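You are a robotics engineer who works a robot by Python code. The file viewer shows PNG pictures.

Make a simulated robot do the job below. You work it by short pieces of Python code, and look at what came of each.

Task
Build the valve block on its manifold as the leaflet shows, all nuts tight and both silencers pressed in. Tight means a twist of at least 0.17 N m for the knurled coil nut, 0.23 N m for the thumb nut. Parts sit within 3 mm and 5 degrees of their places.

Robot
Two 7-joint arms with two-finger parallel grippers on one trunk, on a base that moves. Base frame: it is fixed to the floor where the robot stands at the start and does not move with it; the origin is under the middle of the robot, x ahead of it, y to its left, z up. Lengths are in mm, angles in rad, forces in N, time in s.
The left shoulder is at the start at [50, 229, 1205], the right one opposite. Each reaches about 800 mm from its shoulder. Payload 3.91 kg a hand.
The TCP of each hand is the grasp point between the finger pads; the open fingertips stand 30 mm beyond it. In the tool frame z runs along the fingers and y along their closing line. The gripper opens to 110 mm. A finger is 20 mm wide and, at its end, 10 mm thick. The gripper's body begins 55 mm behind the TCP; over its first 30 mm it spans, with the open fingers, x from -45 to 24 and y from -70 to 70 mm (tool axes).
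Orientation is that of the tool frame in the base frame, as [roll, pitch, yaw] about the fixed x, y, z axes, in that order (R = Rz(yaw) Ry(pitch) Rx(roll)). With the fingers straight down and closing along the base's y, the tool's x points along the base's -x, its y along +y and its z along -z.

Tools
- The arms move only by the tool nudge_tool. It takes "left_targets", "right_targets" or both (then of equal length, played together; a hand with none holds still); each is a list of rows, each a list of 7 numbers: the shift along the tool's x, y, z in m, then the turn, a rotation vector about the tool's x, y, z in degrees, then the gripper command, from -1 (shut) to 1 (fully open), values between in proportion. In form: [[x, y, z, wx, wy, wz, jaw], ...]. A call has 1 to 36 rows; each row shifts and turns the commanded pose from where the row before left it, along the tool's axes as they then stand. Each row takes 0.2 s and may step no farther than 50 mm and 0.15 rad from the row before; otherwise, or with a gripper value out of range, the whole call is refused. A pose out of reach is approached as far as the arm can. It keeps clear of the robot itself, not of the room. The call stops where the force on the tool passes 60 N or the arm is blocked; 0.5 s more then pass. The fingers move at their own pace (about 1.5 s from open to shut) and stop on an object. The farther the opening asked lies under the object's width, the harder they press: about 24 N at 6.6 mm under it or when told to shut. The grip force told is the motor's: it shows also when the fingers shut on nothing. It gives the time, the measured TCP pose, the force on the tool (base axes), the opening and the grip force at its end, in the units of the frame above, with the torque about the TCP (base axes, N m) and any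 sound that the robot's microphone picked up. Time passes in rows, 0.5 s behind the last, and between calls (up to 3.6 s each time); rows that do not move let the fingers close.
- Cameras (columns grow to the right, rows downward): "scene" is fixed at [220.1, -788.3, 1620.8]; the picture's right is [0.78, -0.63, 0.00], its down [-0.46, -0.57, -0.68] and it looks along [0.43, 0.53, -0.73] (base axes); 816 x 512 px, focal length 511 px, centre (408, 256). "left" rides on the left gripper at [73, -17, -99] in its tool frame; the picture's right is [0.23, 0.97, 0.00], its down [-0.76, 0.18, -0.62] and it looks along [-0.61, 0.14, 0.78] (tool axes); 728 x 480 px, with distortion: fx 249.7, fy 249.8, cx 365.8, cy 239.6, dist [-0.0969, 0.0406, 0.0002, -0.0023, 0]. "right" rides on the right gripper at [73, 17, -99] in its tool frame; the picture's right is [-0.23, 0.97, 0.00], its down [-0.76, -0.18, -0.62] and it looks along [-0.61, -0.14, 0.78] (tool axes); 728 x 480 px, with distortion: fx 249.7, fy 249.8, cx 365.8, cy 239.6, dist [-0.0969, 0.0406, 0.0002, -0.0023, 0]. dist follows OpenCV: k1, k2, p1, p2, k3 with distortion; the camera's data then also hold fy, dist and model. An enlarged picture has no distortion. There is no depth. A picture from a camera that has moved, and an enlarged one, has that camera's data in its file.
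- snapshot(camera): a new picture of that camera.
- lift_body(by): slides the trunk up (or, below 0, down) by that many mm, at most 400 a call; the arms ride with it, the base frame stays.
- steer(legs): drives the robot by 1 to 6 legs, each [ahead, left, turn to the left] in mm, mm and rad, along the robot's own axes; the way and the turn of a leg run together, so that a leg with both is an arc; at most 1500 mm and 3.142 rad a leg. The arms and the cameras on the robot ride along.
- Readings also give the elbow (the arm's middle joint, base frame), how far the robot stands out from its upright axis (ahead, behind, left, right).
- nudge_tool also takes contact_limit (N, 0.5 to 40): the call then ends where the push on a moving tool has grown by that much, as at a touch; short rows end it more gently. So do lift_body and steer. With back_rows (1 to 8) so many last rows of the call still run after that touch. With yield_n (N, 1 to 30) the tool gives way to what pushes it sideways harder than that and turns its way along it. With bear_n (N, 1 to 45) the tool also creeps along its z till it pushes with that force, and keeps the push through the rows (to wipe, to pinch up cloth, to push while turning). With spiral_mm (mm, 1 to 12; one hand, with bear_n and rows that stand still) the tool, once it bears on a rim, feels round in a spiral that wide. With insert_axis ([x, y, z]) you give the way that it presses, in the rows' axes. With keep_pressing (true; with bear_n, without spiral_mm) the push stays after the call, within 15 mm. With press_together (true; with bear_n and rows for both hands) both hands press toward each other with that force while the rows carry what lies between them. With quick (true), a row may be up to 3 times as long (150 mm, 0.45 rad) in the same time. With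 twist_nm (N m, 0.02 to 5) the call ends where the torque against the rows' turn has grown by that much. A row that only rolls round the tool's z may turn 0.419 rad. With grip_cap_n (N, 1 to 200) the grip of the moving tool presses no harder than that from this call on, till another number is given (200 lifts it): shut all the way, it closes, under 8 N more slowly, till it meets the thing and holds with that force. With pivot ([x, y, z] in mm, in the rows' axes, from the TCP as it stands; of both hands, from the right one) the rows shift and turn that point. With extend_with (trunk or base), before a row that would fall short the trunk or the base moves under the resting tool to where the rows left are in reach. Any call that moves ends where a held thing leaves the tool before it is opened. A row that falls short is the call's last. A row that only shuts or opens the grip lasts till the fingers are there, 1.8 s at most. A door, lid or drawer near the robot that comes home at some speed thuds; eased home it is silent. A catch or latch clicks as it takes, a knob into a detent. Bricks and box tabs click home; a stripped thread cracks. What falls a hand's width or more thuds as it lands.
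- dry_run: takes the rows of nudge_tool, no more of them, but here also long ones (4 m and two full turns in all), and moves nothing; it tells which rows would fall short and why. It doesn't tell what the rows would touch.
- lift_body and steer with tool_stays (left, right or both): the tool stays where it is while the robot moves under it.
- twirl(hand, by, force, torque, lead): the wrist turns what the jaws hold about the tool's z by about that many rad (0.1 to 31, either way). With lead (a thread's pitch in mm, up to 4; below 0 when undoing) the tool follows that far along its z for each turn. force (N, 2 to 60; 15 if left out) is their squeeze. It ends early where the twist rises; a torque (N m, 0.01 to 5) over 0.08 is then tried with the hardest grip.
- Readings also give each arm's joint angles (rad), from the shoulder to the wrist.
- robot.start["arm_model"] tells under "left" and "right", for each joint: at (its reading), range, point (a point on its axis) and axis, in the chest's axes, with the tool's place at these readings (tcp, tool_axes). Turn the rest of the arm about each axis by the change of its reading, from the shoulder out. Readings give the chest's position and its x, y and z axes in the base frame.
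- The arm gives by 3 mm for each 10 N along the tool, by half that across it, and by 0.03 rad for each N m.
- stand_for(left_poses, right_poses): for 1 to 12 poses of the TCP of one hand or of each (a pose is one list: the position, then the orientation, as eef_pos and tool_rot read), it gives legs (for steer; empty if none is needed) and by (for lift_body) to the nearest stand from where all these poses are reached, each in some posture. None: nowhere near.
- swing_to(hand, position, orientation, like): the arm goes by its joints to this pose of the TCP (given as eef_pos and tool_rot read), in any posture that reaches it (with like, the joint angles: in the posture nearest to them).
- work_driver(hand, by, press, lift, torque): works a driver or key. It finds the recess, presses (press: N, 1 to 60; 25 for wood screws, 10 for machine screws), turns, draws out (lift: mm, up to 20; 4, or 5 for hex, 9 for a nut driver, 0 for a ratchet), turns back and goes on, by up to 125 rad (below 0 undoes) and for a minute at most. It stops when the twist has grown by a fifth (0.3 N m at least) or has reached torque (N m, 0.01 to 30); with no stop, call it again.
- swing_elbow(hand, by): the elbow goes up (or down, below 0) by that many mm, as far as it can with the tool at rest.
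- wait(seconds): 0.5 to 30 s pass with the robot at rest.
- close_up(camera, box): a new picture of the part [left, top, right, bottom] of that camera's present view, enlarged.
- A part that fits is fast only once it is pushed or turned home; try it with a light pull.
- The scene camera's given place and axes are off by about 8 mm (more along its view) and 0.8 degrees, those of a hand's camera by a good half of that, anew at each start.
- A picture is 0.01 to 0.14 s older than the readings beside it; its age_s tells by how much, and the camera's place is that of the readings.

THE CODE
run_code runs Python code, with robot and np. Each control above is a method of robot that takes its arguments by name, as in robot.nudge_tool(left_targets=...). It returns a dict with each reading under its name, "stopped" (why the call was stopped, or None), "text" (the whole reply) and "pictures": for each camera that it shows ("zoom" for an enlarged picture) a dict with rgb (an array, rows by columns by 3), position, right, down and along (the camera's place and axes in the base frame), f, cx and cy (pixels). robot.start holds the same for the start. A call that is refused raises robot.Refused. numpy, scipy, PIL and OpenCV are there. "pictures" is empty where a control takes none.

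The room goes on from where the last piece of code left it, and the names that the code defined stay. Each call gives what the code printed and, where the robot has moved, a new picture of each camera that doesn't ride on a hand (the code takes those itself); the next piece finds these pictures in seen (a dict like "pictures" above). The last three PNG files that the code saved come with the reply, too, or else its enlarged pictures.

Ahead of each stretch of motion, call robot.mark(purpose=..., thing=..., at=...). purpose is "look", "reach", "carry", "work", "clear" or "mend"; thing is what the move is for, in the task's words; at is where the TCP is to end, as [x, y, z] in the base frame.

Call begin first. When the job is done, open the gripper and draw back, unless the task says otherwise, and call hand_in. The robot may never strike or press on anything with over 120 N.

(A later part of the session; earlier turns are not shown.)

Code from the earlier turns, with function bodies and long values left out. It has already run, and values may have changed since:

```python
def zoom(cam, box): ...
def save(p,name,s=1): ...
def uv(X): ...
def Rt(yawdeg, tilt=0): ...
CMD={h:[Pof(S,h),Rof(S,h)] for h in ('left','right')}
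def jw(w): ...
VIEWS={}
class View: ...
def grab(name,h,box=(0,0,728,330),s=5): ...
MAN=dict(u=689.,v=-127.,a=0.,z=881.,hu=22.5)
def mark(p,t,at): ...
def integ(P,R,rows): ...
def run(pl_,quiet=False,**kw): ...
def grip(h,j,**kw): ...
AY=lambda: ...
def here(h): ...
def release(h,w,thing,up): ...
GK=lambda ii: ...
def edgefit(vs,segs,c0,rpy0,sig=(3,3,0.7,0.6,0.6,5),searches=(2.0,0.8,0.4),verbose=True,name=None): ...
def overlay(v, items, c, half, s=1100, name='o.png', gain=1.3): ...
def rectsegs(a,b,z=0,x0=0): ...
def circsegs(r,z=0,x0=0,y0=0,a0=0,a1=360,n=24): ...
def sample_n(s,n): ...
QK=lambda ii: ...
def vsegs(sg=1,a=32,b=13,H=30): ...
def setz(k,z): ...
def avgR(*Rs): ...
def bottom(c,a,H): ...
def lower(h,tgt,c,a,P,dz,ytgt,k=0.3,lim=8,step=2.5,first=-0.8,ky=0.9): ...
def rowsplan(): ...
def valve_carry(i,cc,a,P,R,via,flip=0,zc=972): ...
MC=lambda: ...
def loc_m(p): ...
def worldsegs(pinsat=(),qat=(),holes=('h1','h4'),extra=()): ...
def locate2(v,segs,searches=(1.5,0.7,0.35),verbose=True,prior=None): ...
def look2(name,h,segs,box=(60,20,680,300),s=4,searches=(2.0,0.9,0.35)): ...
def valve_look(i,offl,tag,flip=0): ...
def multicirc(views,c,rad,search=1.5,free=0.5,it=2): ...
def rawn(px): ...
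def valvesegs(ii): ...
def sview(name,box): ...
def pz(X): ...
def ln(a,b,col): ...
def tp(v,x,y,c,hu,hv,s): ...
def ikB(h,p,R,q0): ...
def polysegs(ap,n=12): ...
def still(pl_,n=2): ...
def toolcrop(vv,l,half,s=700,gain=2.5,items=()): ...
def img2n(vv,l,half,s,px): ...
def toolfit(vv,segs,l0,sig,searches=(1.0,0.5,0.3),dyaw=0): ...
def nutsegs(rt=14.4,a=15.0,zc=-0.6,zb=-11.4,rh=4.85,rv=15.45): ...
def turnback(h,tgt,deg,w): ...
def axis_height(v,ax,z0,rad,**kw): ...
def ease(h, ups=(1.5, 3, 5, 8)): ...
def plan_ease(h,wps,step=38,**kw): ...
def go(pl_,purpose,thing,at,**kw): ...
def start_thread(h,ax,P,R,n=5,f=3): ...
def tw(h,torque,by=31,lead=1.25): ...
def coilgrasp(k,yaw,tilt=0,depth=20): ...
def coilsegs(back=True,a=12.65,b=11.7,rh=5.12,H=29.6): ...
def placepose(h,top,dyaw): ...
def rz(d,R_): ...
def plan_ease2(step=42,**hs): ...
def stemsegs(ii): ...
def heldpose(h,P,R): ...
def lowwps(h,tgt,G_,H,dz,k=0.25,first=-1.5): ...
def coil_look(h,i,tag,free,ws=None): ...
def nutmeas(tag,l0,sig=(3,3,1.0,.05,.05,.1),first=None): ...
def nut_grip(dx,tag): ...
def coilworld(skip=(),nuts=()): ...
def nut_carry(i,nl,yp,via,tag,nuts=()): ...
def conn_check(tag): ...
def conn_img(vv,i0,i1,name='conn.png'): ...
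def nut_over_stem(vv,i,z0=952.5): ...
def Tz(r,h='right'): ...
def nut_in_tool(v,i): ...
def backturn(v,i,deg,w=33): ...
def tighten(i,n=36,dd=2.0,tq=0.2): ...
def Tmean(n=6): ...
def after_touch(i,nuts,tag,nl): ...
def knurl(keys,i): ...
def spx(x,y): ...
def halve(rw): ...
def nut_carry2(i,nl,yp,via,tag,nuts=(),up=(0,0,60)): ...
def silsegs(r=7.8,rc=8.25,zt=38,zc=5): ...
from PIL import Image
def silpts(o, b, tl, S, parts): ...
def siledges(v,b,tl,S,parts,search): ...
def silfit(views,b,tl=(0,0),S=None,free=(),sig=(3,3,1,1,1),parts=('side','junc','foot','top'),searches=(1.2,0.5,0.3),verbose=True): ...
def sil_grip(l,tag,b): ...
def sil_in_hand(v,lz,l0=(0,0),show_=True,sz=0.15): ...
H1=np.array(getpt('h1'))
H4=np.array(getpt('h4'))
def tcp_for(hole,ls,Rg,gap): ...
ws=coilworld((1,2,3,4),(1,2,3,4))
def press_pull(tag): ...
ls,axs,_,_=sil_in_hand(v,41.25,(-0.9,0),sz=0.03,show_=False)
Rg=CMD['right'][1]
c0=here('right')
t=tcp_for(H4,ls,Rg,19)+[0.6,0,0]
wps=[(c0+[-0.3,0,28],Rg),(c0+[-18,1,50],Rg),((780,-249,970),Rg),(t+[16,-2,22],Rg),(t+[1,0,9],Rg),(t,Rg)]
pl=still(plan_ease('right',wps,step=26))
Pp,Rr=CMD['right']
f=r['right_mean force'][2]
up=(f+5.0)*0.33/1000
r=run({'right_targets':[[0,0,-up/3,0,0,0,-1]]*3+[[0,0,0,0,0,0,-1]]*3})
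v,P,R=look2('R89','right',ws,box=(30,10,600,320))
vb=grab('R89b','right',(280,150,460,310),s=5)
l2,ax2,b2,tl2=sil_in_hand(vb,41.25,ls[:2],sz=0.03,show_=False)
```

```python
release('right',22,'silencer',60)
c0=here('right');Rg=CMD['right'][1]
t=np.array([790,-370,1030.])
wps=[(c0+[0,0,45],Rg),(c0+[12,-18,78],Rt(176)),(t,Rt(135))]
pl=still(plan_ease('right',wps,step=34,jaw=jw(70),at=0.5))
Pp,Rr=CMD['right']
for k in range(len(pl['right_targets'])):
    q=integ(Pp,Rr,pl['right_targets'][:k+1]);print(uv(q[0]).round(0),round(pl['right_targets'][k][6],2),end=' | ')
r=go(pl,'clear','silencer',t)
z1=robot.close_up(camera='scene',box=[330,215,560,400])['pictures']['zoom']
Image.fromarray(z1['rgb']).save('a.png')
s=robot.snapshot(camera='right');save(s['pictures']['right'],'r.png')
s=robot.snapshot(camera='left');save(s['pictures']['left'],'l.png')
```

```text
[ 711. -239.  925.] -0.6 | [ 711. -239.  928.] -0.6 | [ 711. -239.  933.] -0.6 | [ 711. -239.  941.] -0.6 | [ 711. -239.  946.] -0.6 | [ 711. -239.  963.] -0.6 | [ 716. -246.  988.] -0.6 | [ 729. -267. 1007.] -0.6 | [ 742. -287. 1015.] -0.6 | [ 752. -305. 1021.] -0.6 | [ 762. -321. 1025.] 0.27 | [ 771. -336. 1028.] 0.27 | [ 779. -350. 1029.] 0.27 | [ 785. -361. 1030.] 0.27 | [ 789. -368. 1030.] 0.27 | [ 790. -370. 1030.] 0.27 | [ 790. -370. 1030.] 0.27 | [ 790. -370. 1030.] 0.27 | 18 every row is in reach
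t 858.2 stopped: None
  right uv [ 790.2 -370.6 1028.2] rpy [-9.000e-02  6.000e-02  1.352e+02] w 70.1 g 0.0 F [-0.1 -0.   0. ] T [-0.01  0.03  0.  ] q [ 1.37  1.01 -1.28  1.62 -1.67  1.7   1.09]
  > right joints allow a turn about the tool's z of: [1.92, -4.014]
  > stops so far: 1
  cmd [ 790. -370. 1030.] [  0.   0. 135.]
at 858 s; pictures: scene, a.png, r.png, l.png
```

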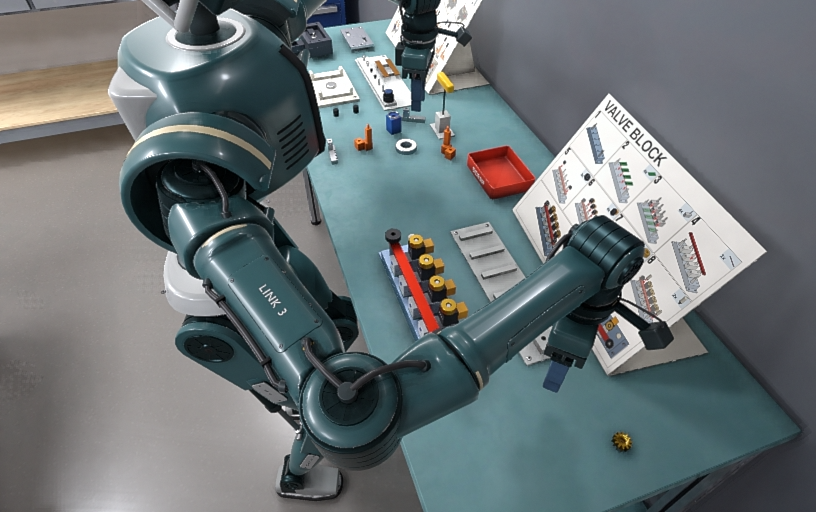

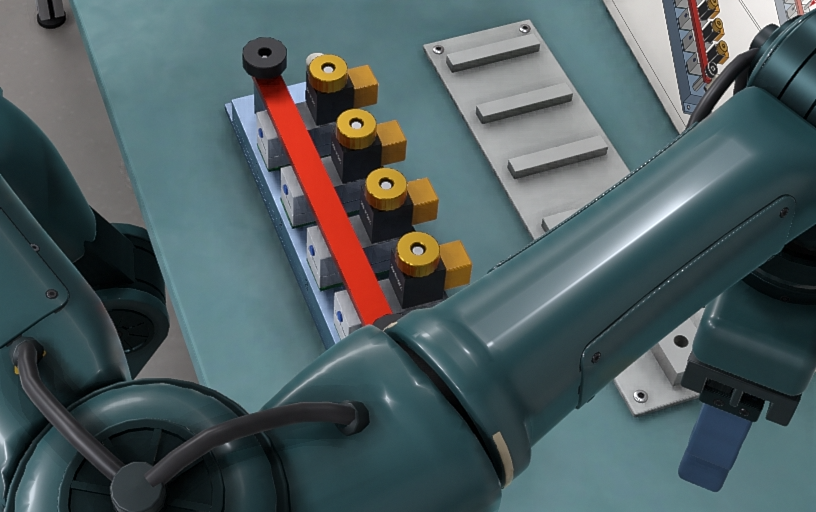

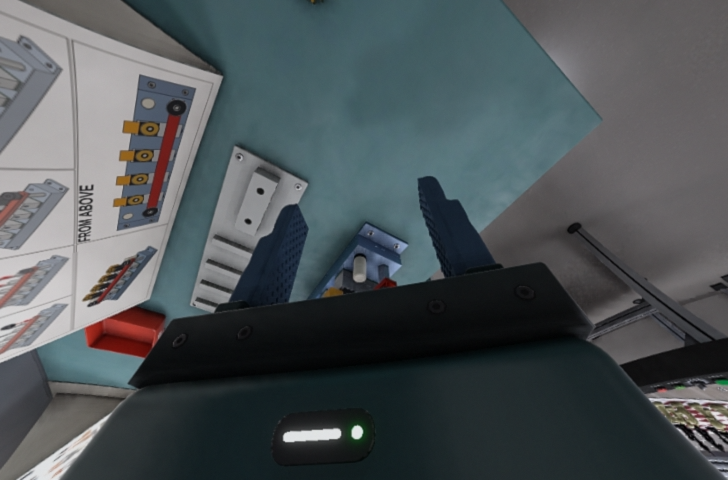

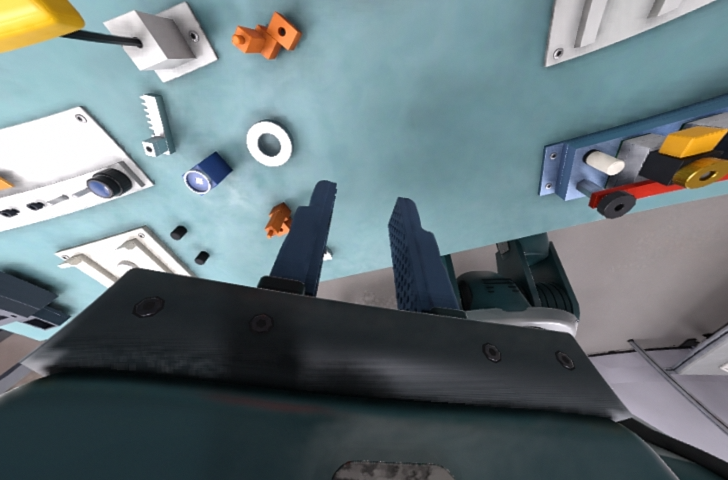

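```python
tiles=[zoom('scene',[x,y,x+110,y+69]) for x,y in ((370,220),(380,265))]
v6=View('S6','scene',tiles);v6.d=VIEWS['S'].d.copy()
im=np.array(v6.top([715,-120,941.8],32,100,6.5)).copy()
im=(255*(im/255.)**0.6).astype(np.uint8)
ang=np.degrees(MAN['a']);print('manifold angle',ang)
save(im,'o.png')
vr=grab('R90','right',(310,215,420,300),s=6);vl=grab('L26','left',(540,110,720,230),s=5)
a_=overlay(vr,[(silsegs(8.0,8.5,37,4.2),np.r_[H4[:2],879.5],(0,0,0))],np.r_[H4[:2],895],(35,35),s=500,name=None)
b_=overlay(vl,[(silsegs(8.0,8.5,37,4.2),np.r_[H1[:2],879.5],(0,0,0))],np.r_[H1[:2],895],(45,45),s=500,name=None)
save(np.hstack([a_[:498,:498],b_[:498,:498]]),'b.png')
```

```text
manifold angle 0.20278104634316615
at 858 s; pictures: o.png, b.png
```

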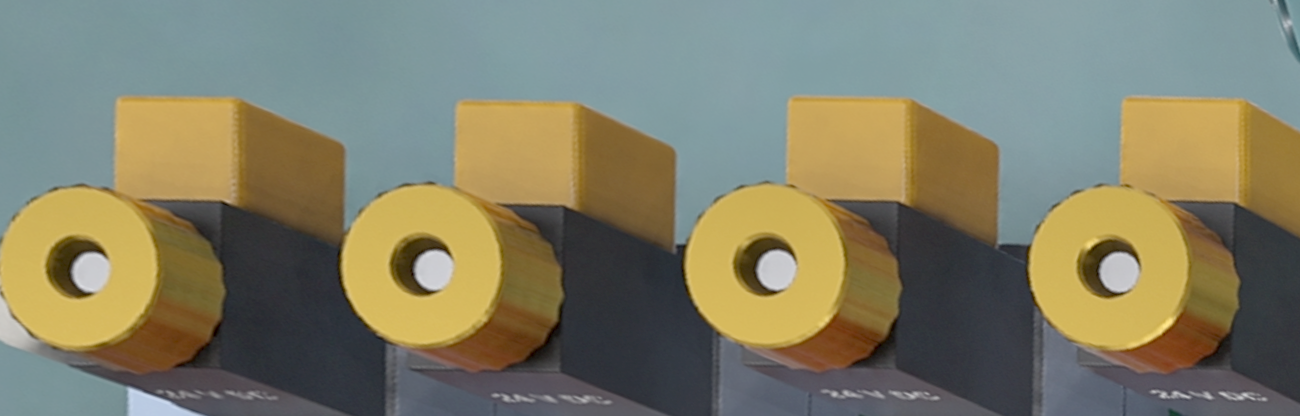

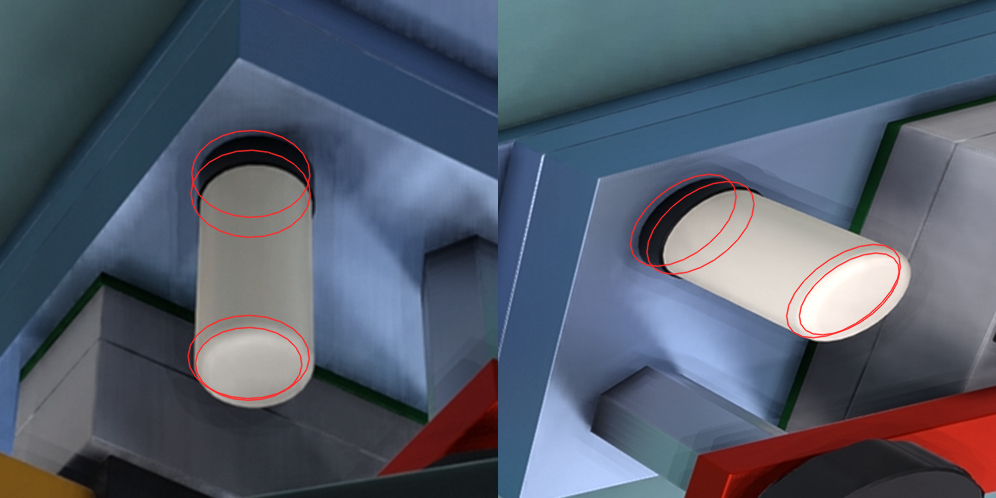

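```python
for vv,Hh,nm in ((vr,H4,'right'),(vl,H1,'left')):
    try:
        # shift the view so that the manifold's near back corner and edges match
        out=locate2(vv,worldsegs(holes=()),(2.0,0.9,0.35))
        b,tl,_=silfit([vv],np.r_[Hh[:2],880.0],sig=(0.03,0.03,3,.5,.5),parts=('side','foot','top'),searches=(1.5,0.6,0.4))
    except Exception as e: print(nm,e)
s0=robot.start['pictures']['scene']['rgb'];s1=robot.snapshot(camera='scene')['pictures']['scene']['rgb']
save(np.vstack([s0,s1]),'o.png')
```

```text
loc2 R90 n 88 inl 85 med 0.018 d [ 1.17 -0.32  0.69] [-0.1 -0.4  0.2] tool [ 790.67 -370.73 1028.59] [2.0000e-02 8.0000e-02 1.3517e+02] -cmd [ 0.67 -0.73 -1.41]
sil [ 710.67 -239.97  880.24] tilt [-0.92 -0.33] {'r': np.float64(7.99), 'rc': np.float64(8.54), 'zc': np.float64(4.24), 'H': np.float64(36.98), 'f': 1.5} {np.str_('foot'): (16, 0.055), np.str_('top'): (16, 0.021), np.str_('side'): (20, 0.054)}
loc2 L26 n 84 inl 71 med 0.036 d [0.71 0.82 0.44] [ 0.2 -0.5 -0.1] tool [ 809.09  252.29 1069.64] [2.6000e-01 1.4000e-01 1.4988e+02] -cmd [-0.91  2.29 -0.36]
sil [7.1003e+02 3.0000e-02 8.8031e+02] tilt [ 1.07 -1.07] {'r': np.float64(7.99), 'rc': np.float64(8.54), 'zc': np.float64(4.24), 'H': np.float64(36.98), 'f': 1.5} {np.str_('foot'): (16, 0.118), np.str_('top'): (16, 0.06), np.str_('side'): (20, 0.09)}
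at 858 s; pictures: o.png
```

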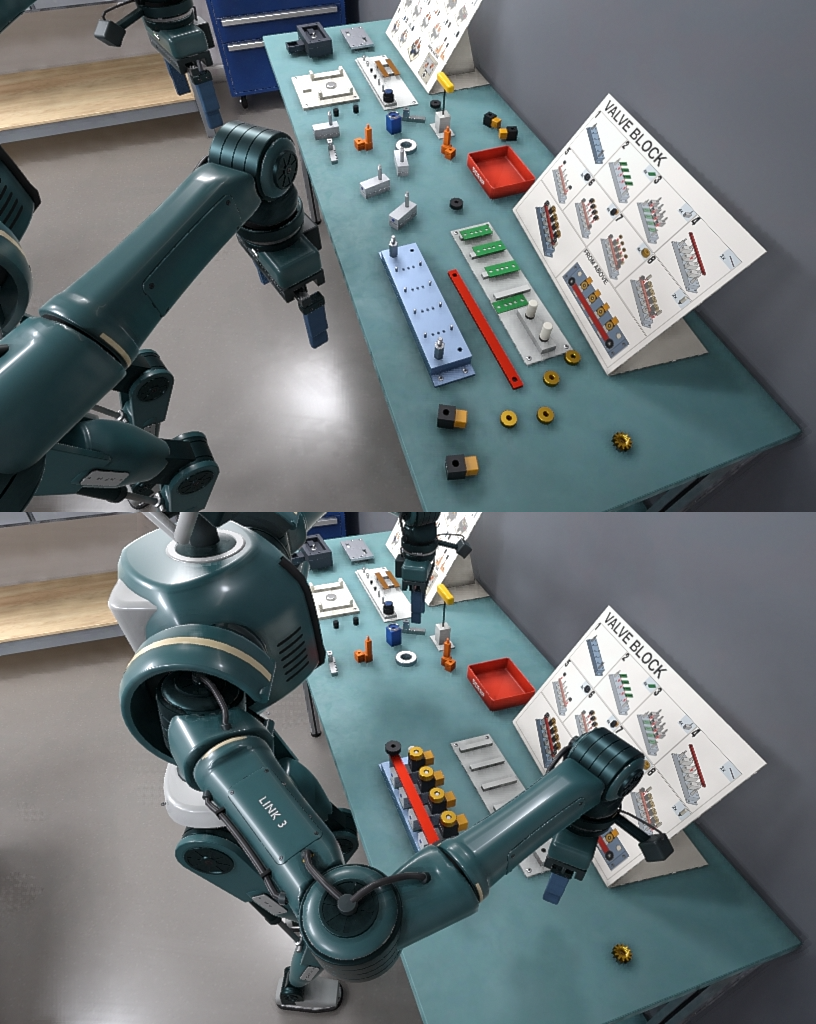

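Request:
hand_in()

```text
Handed in.
```

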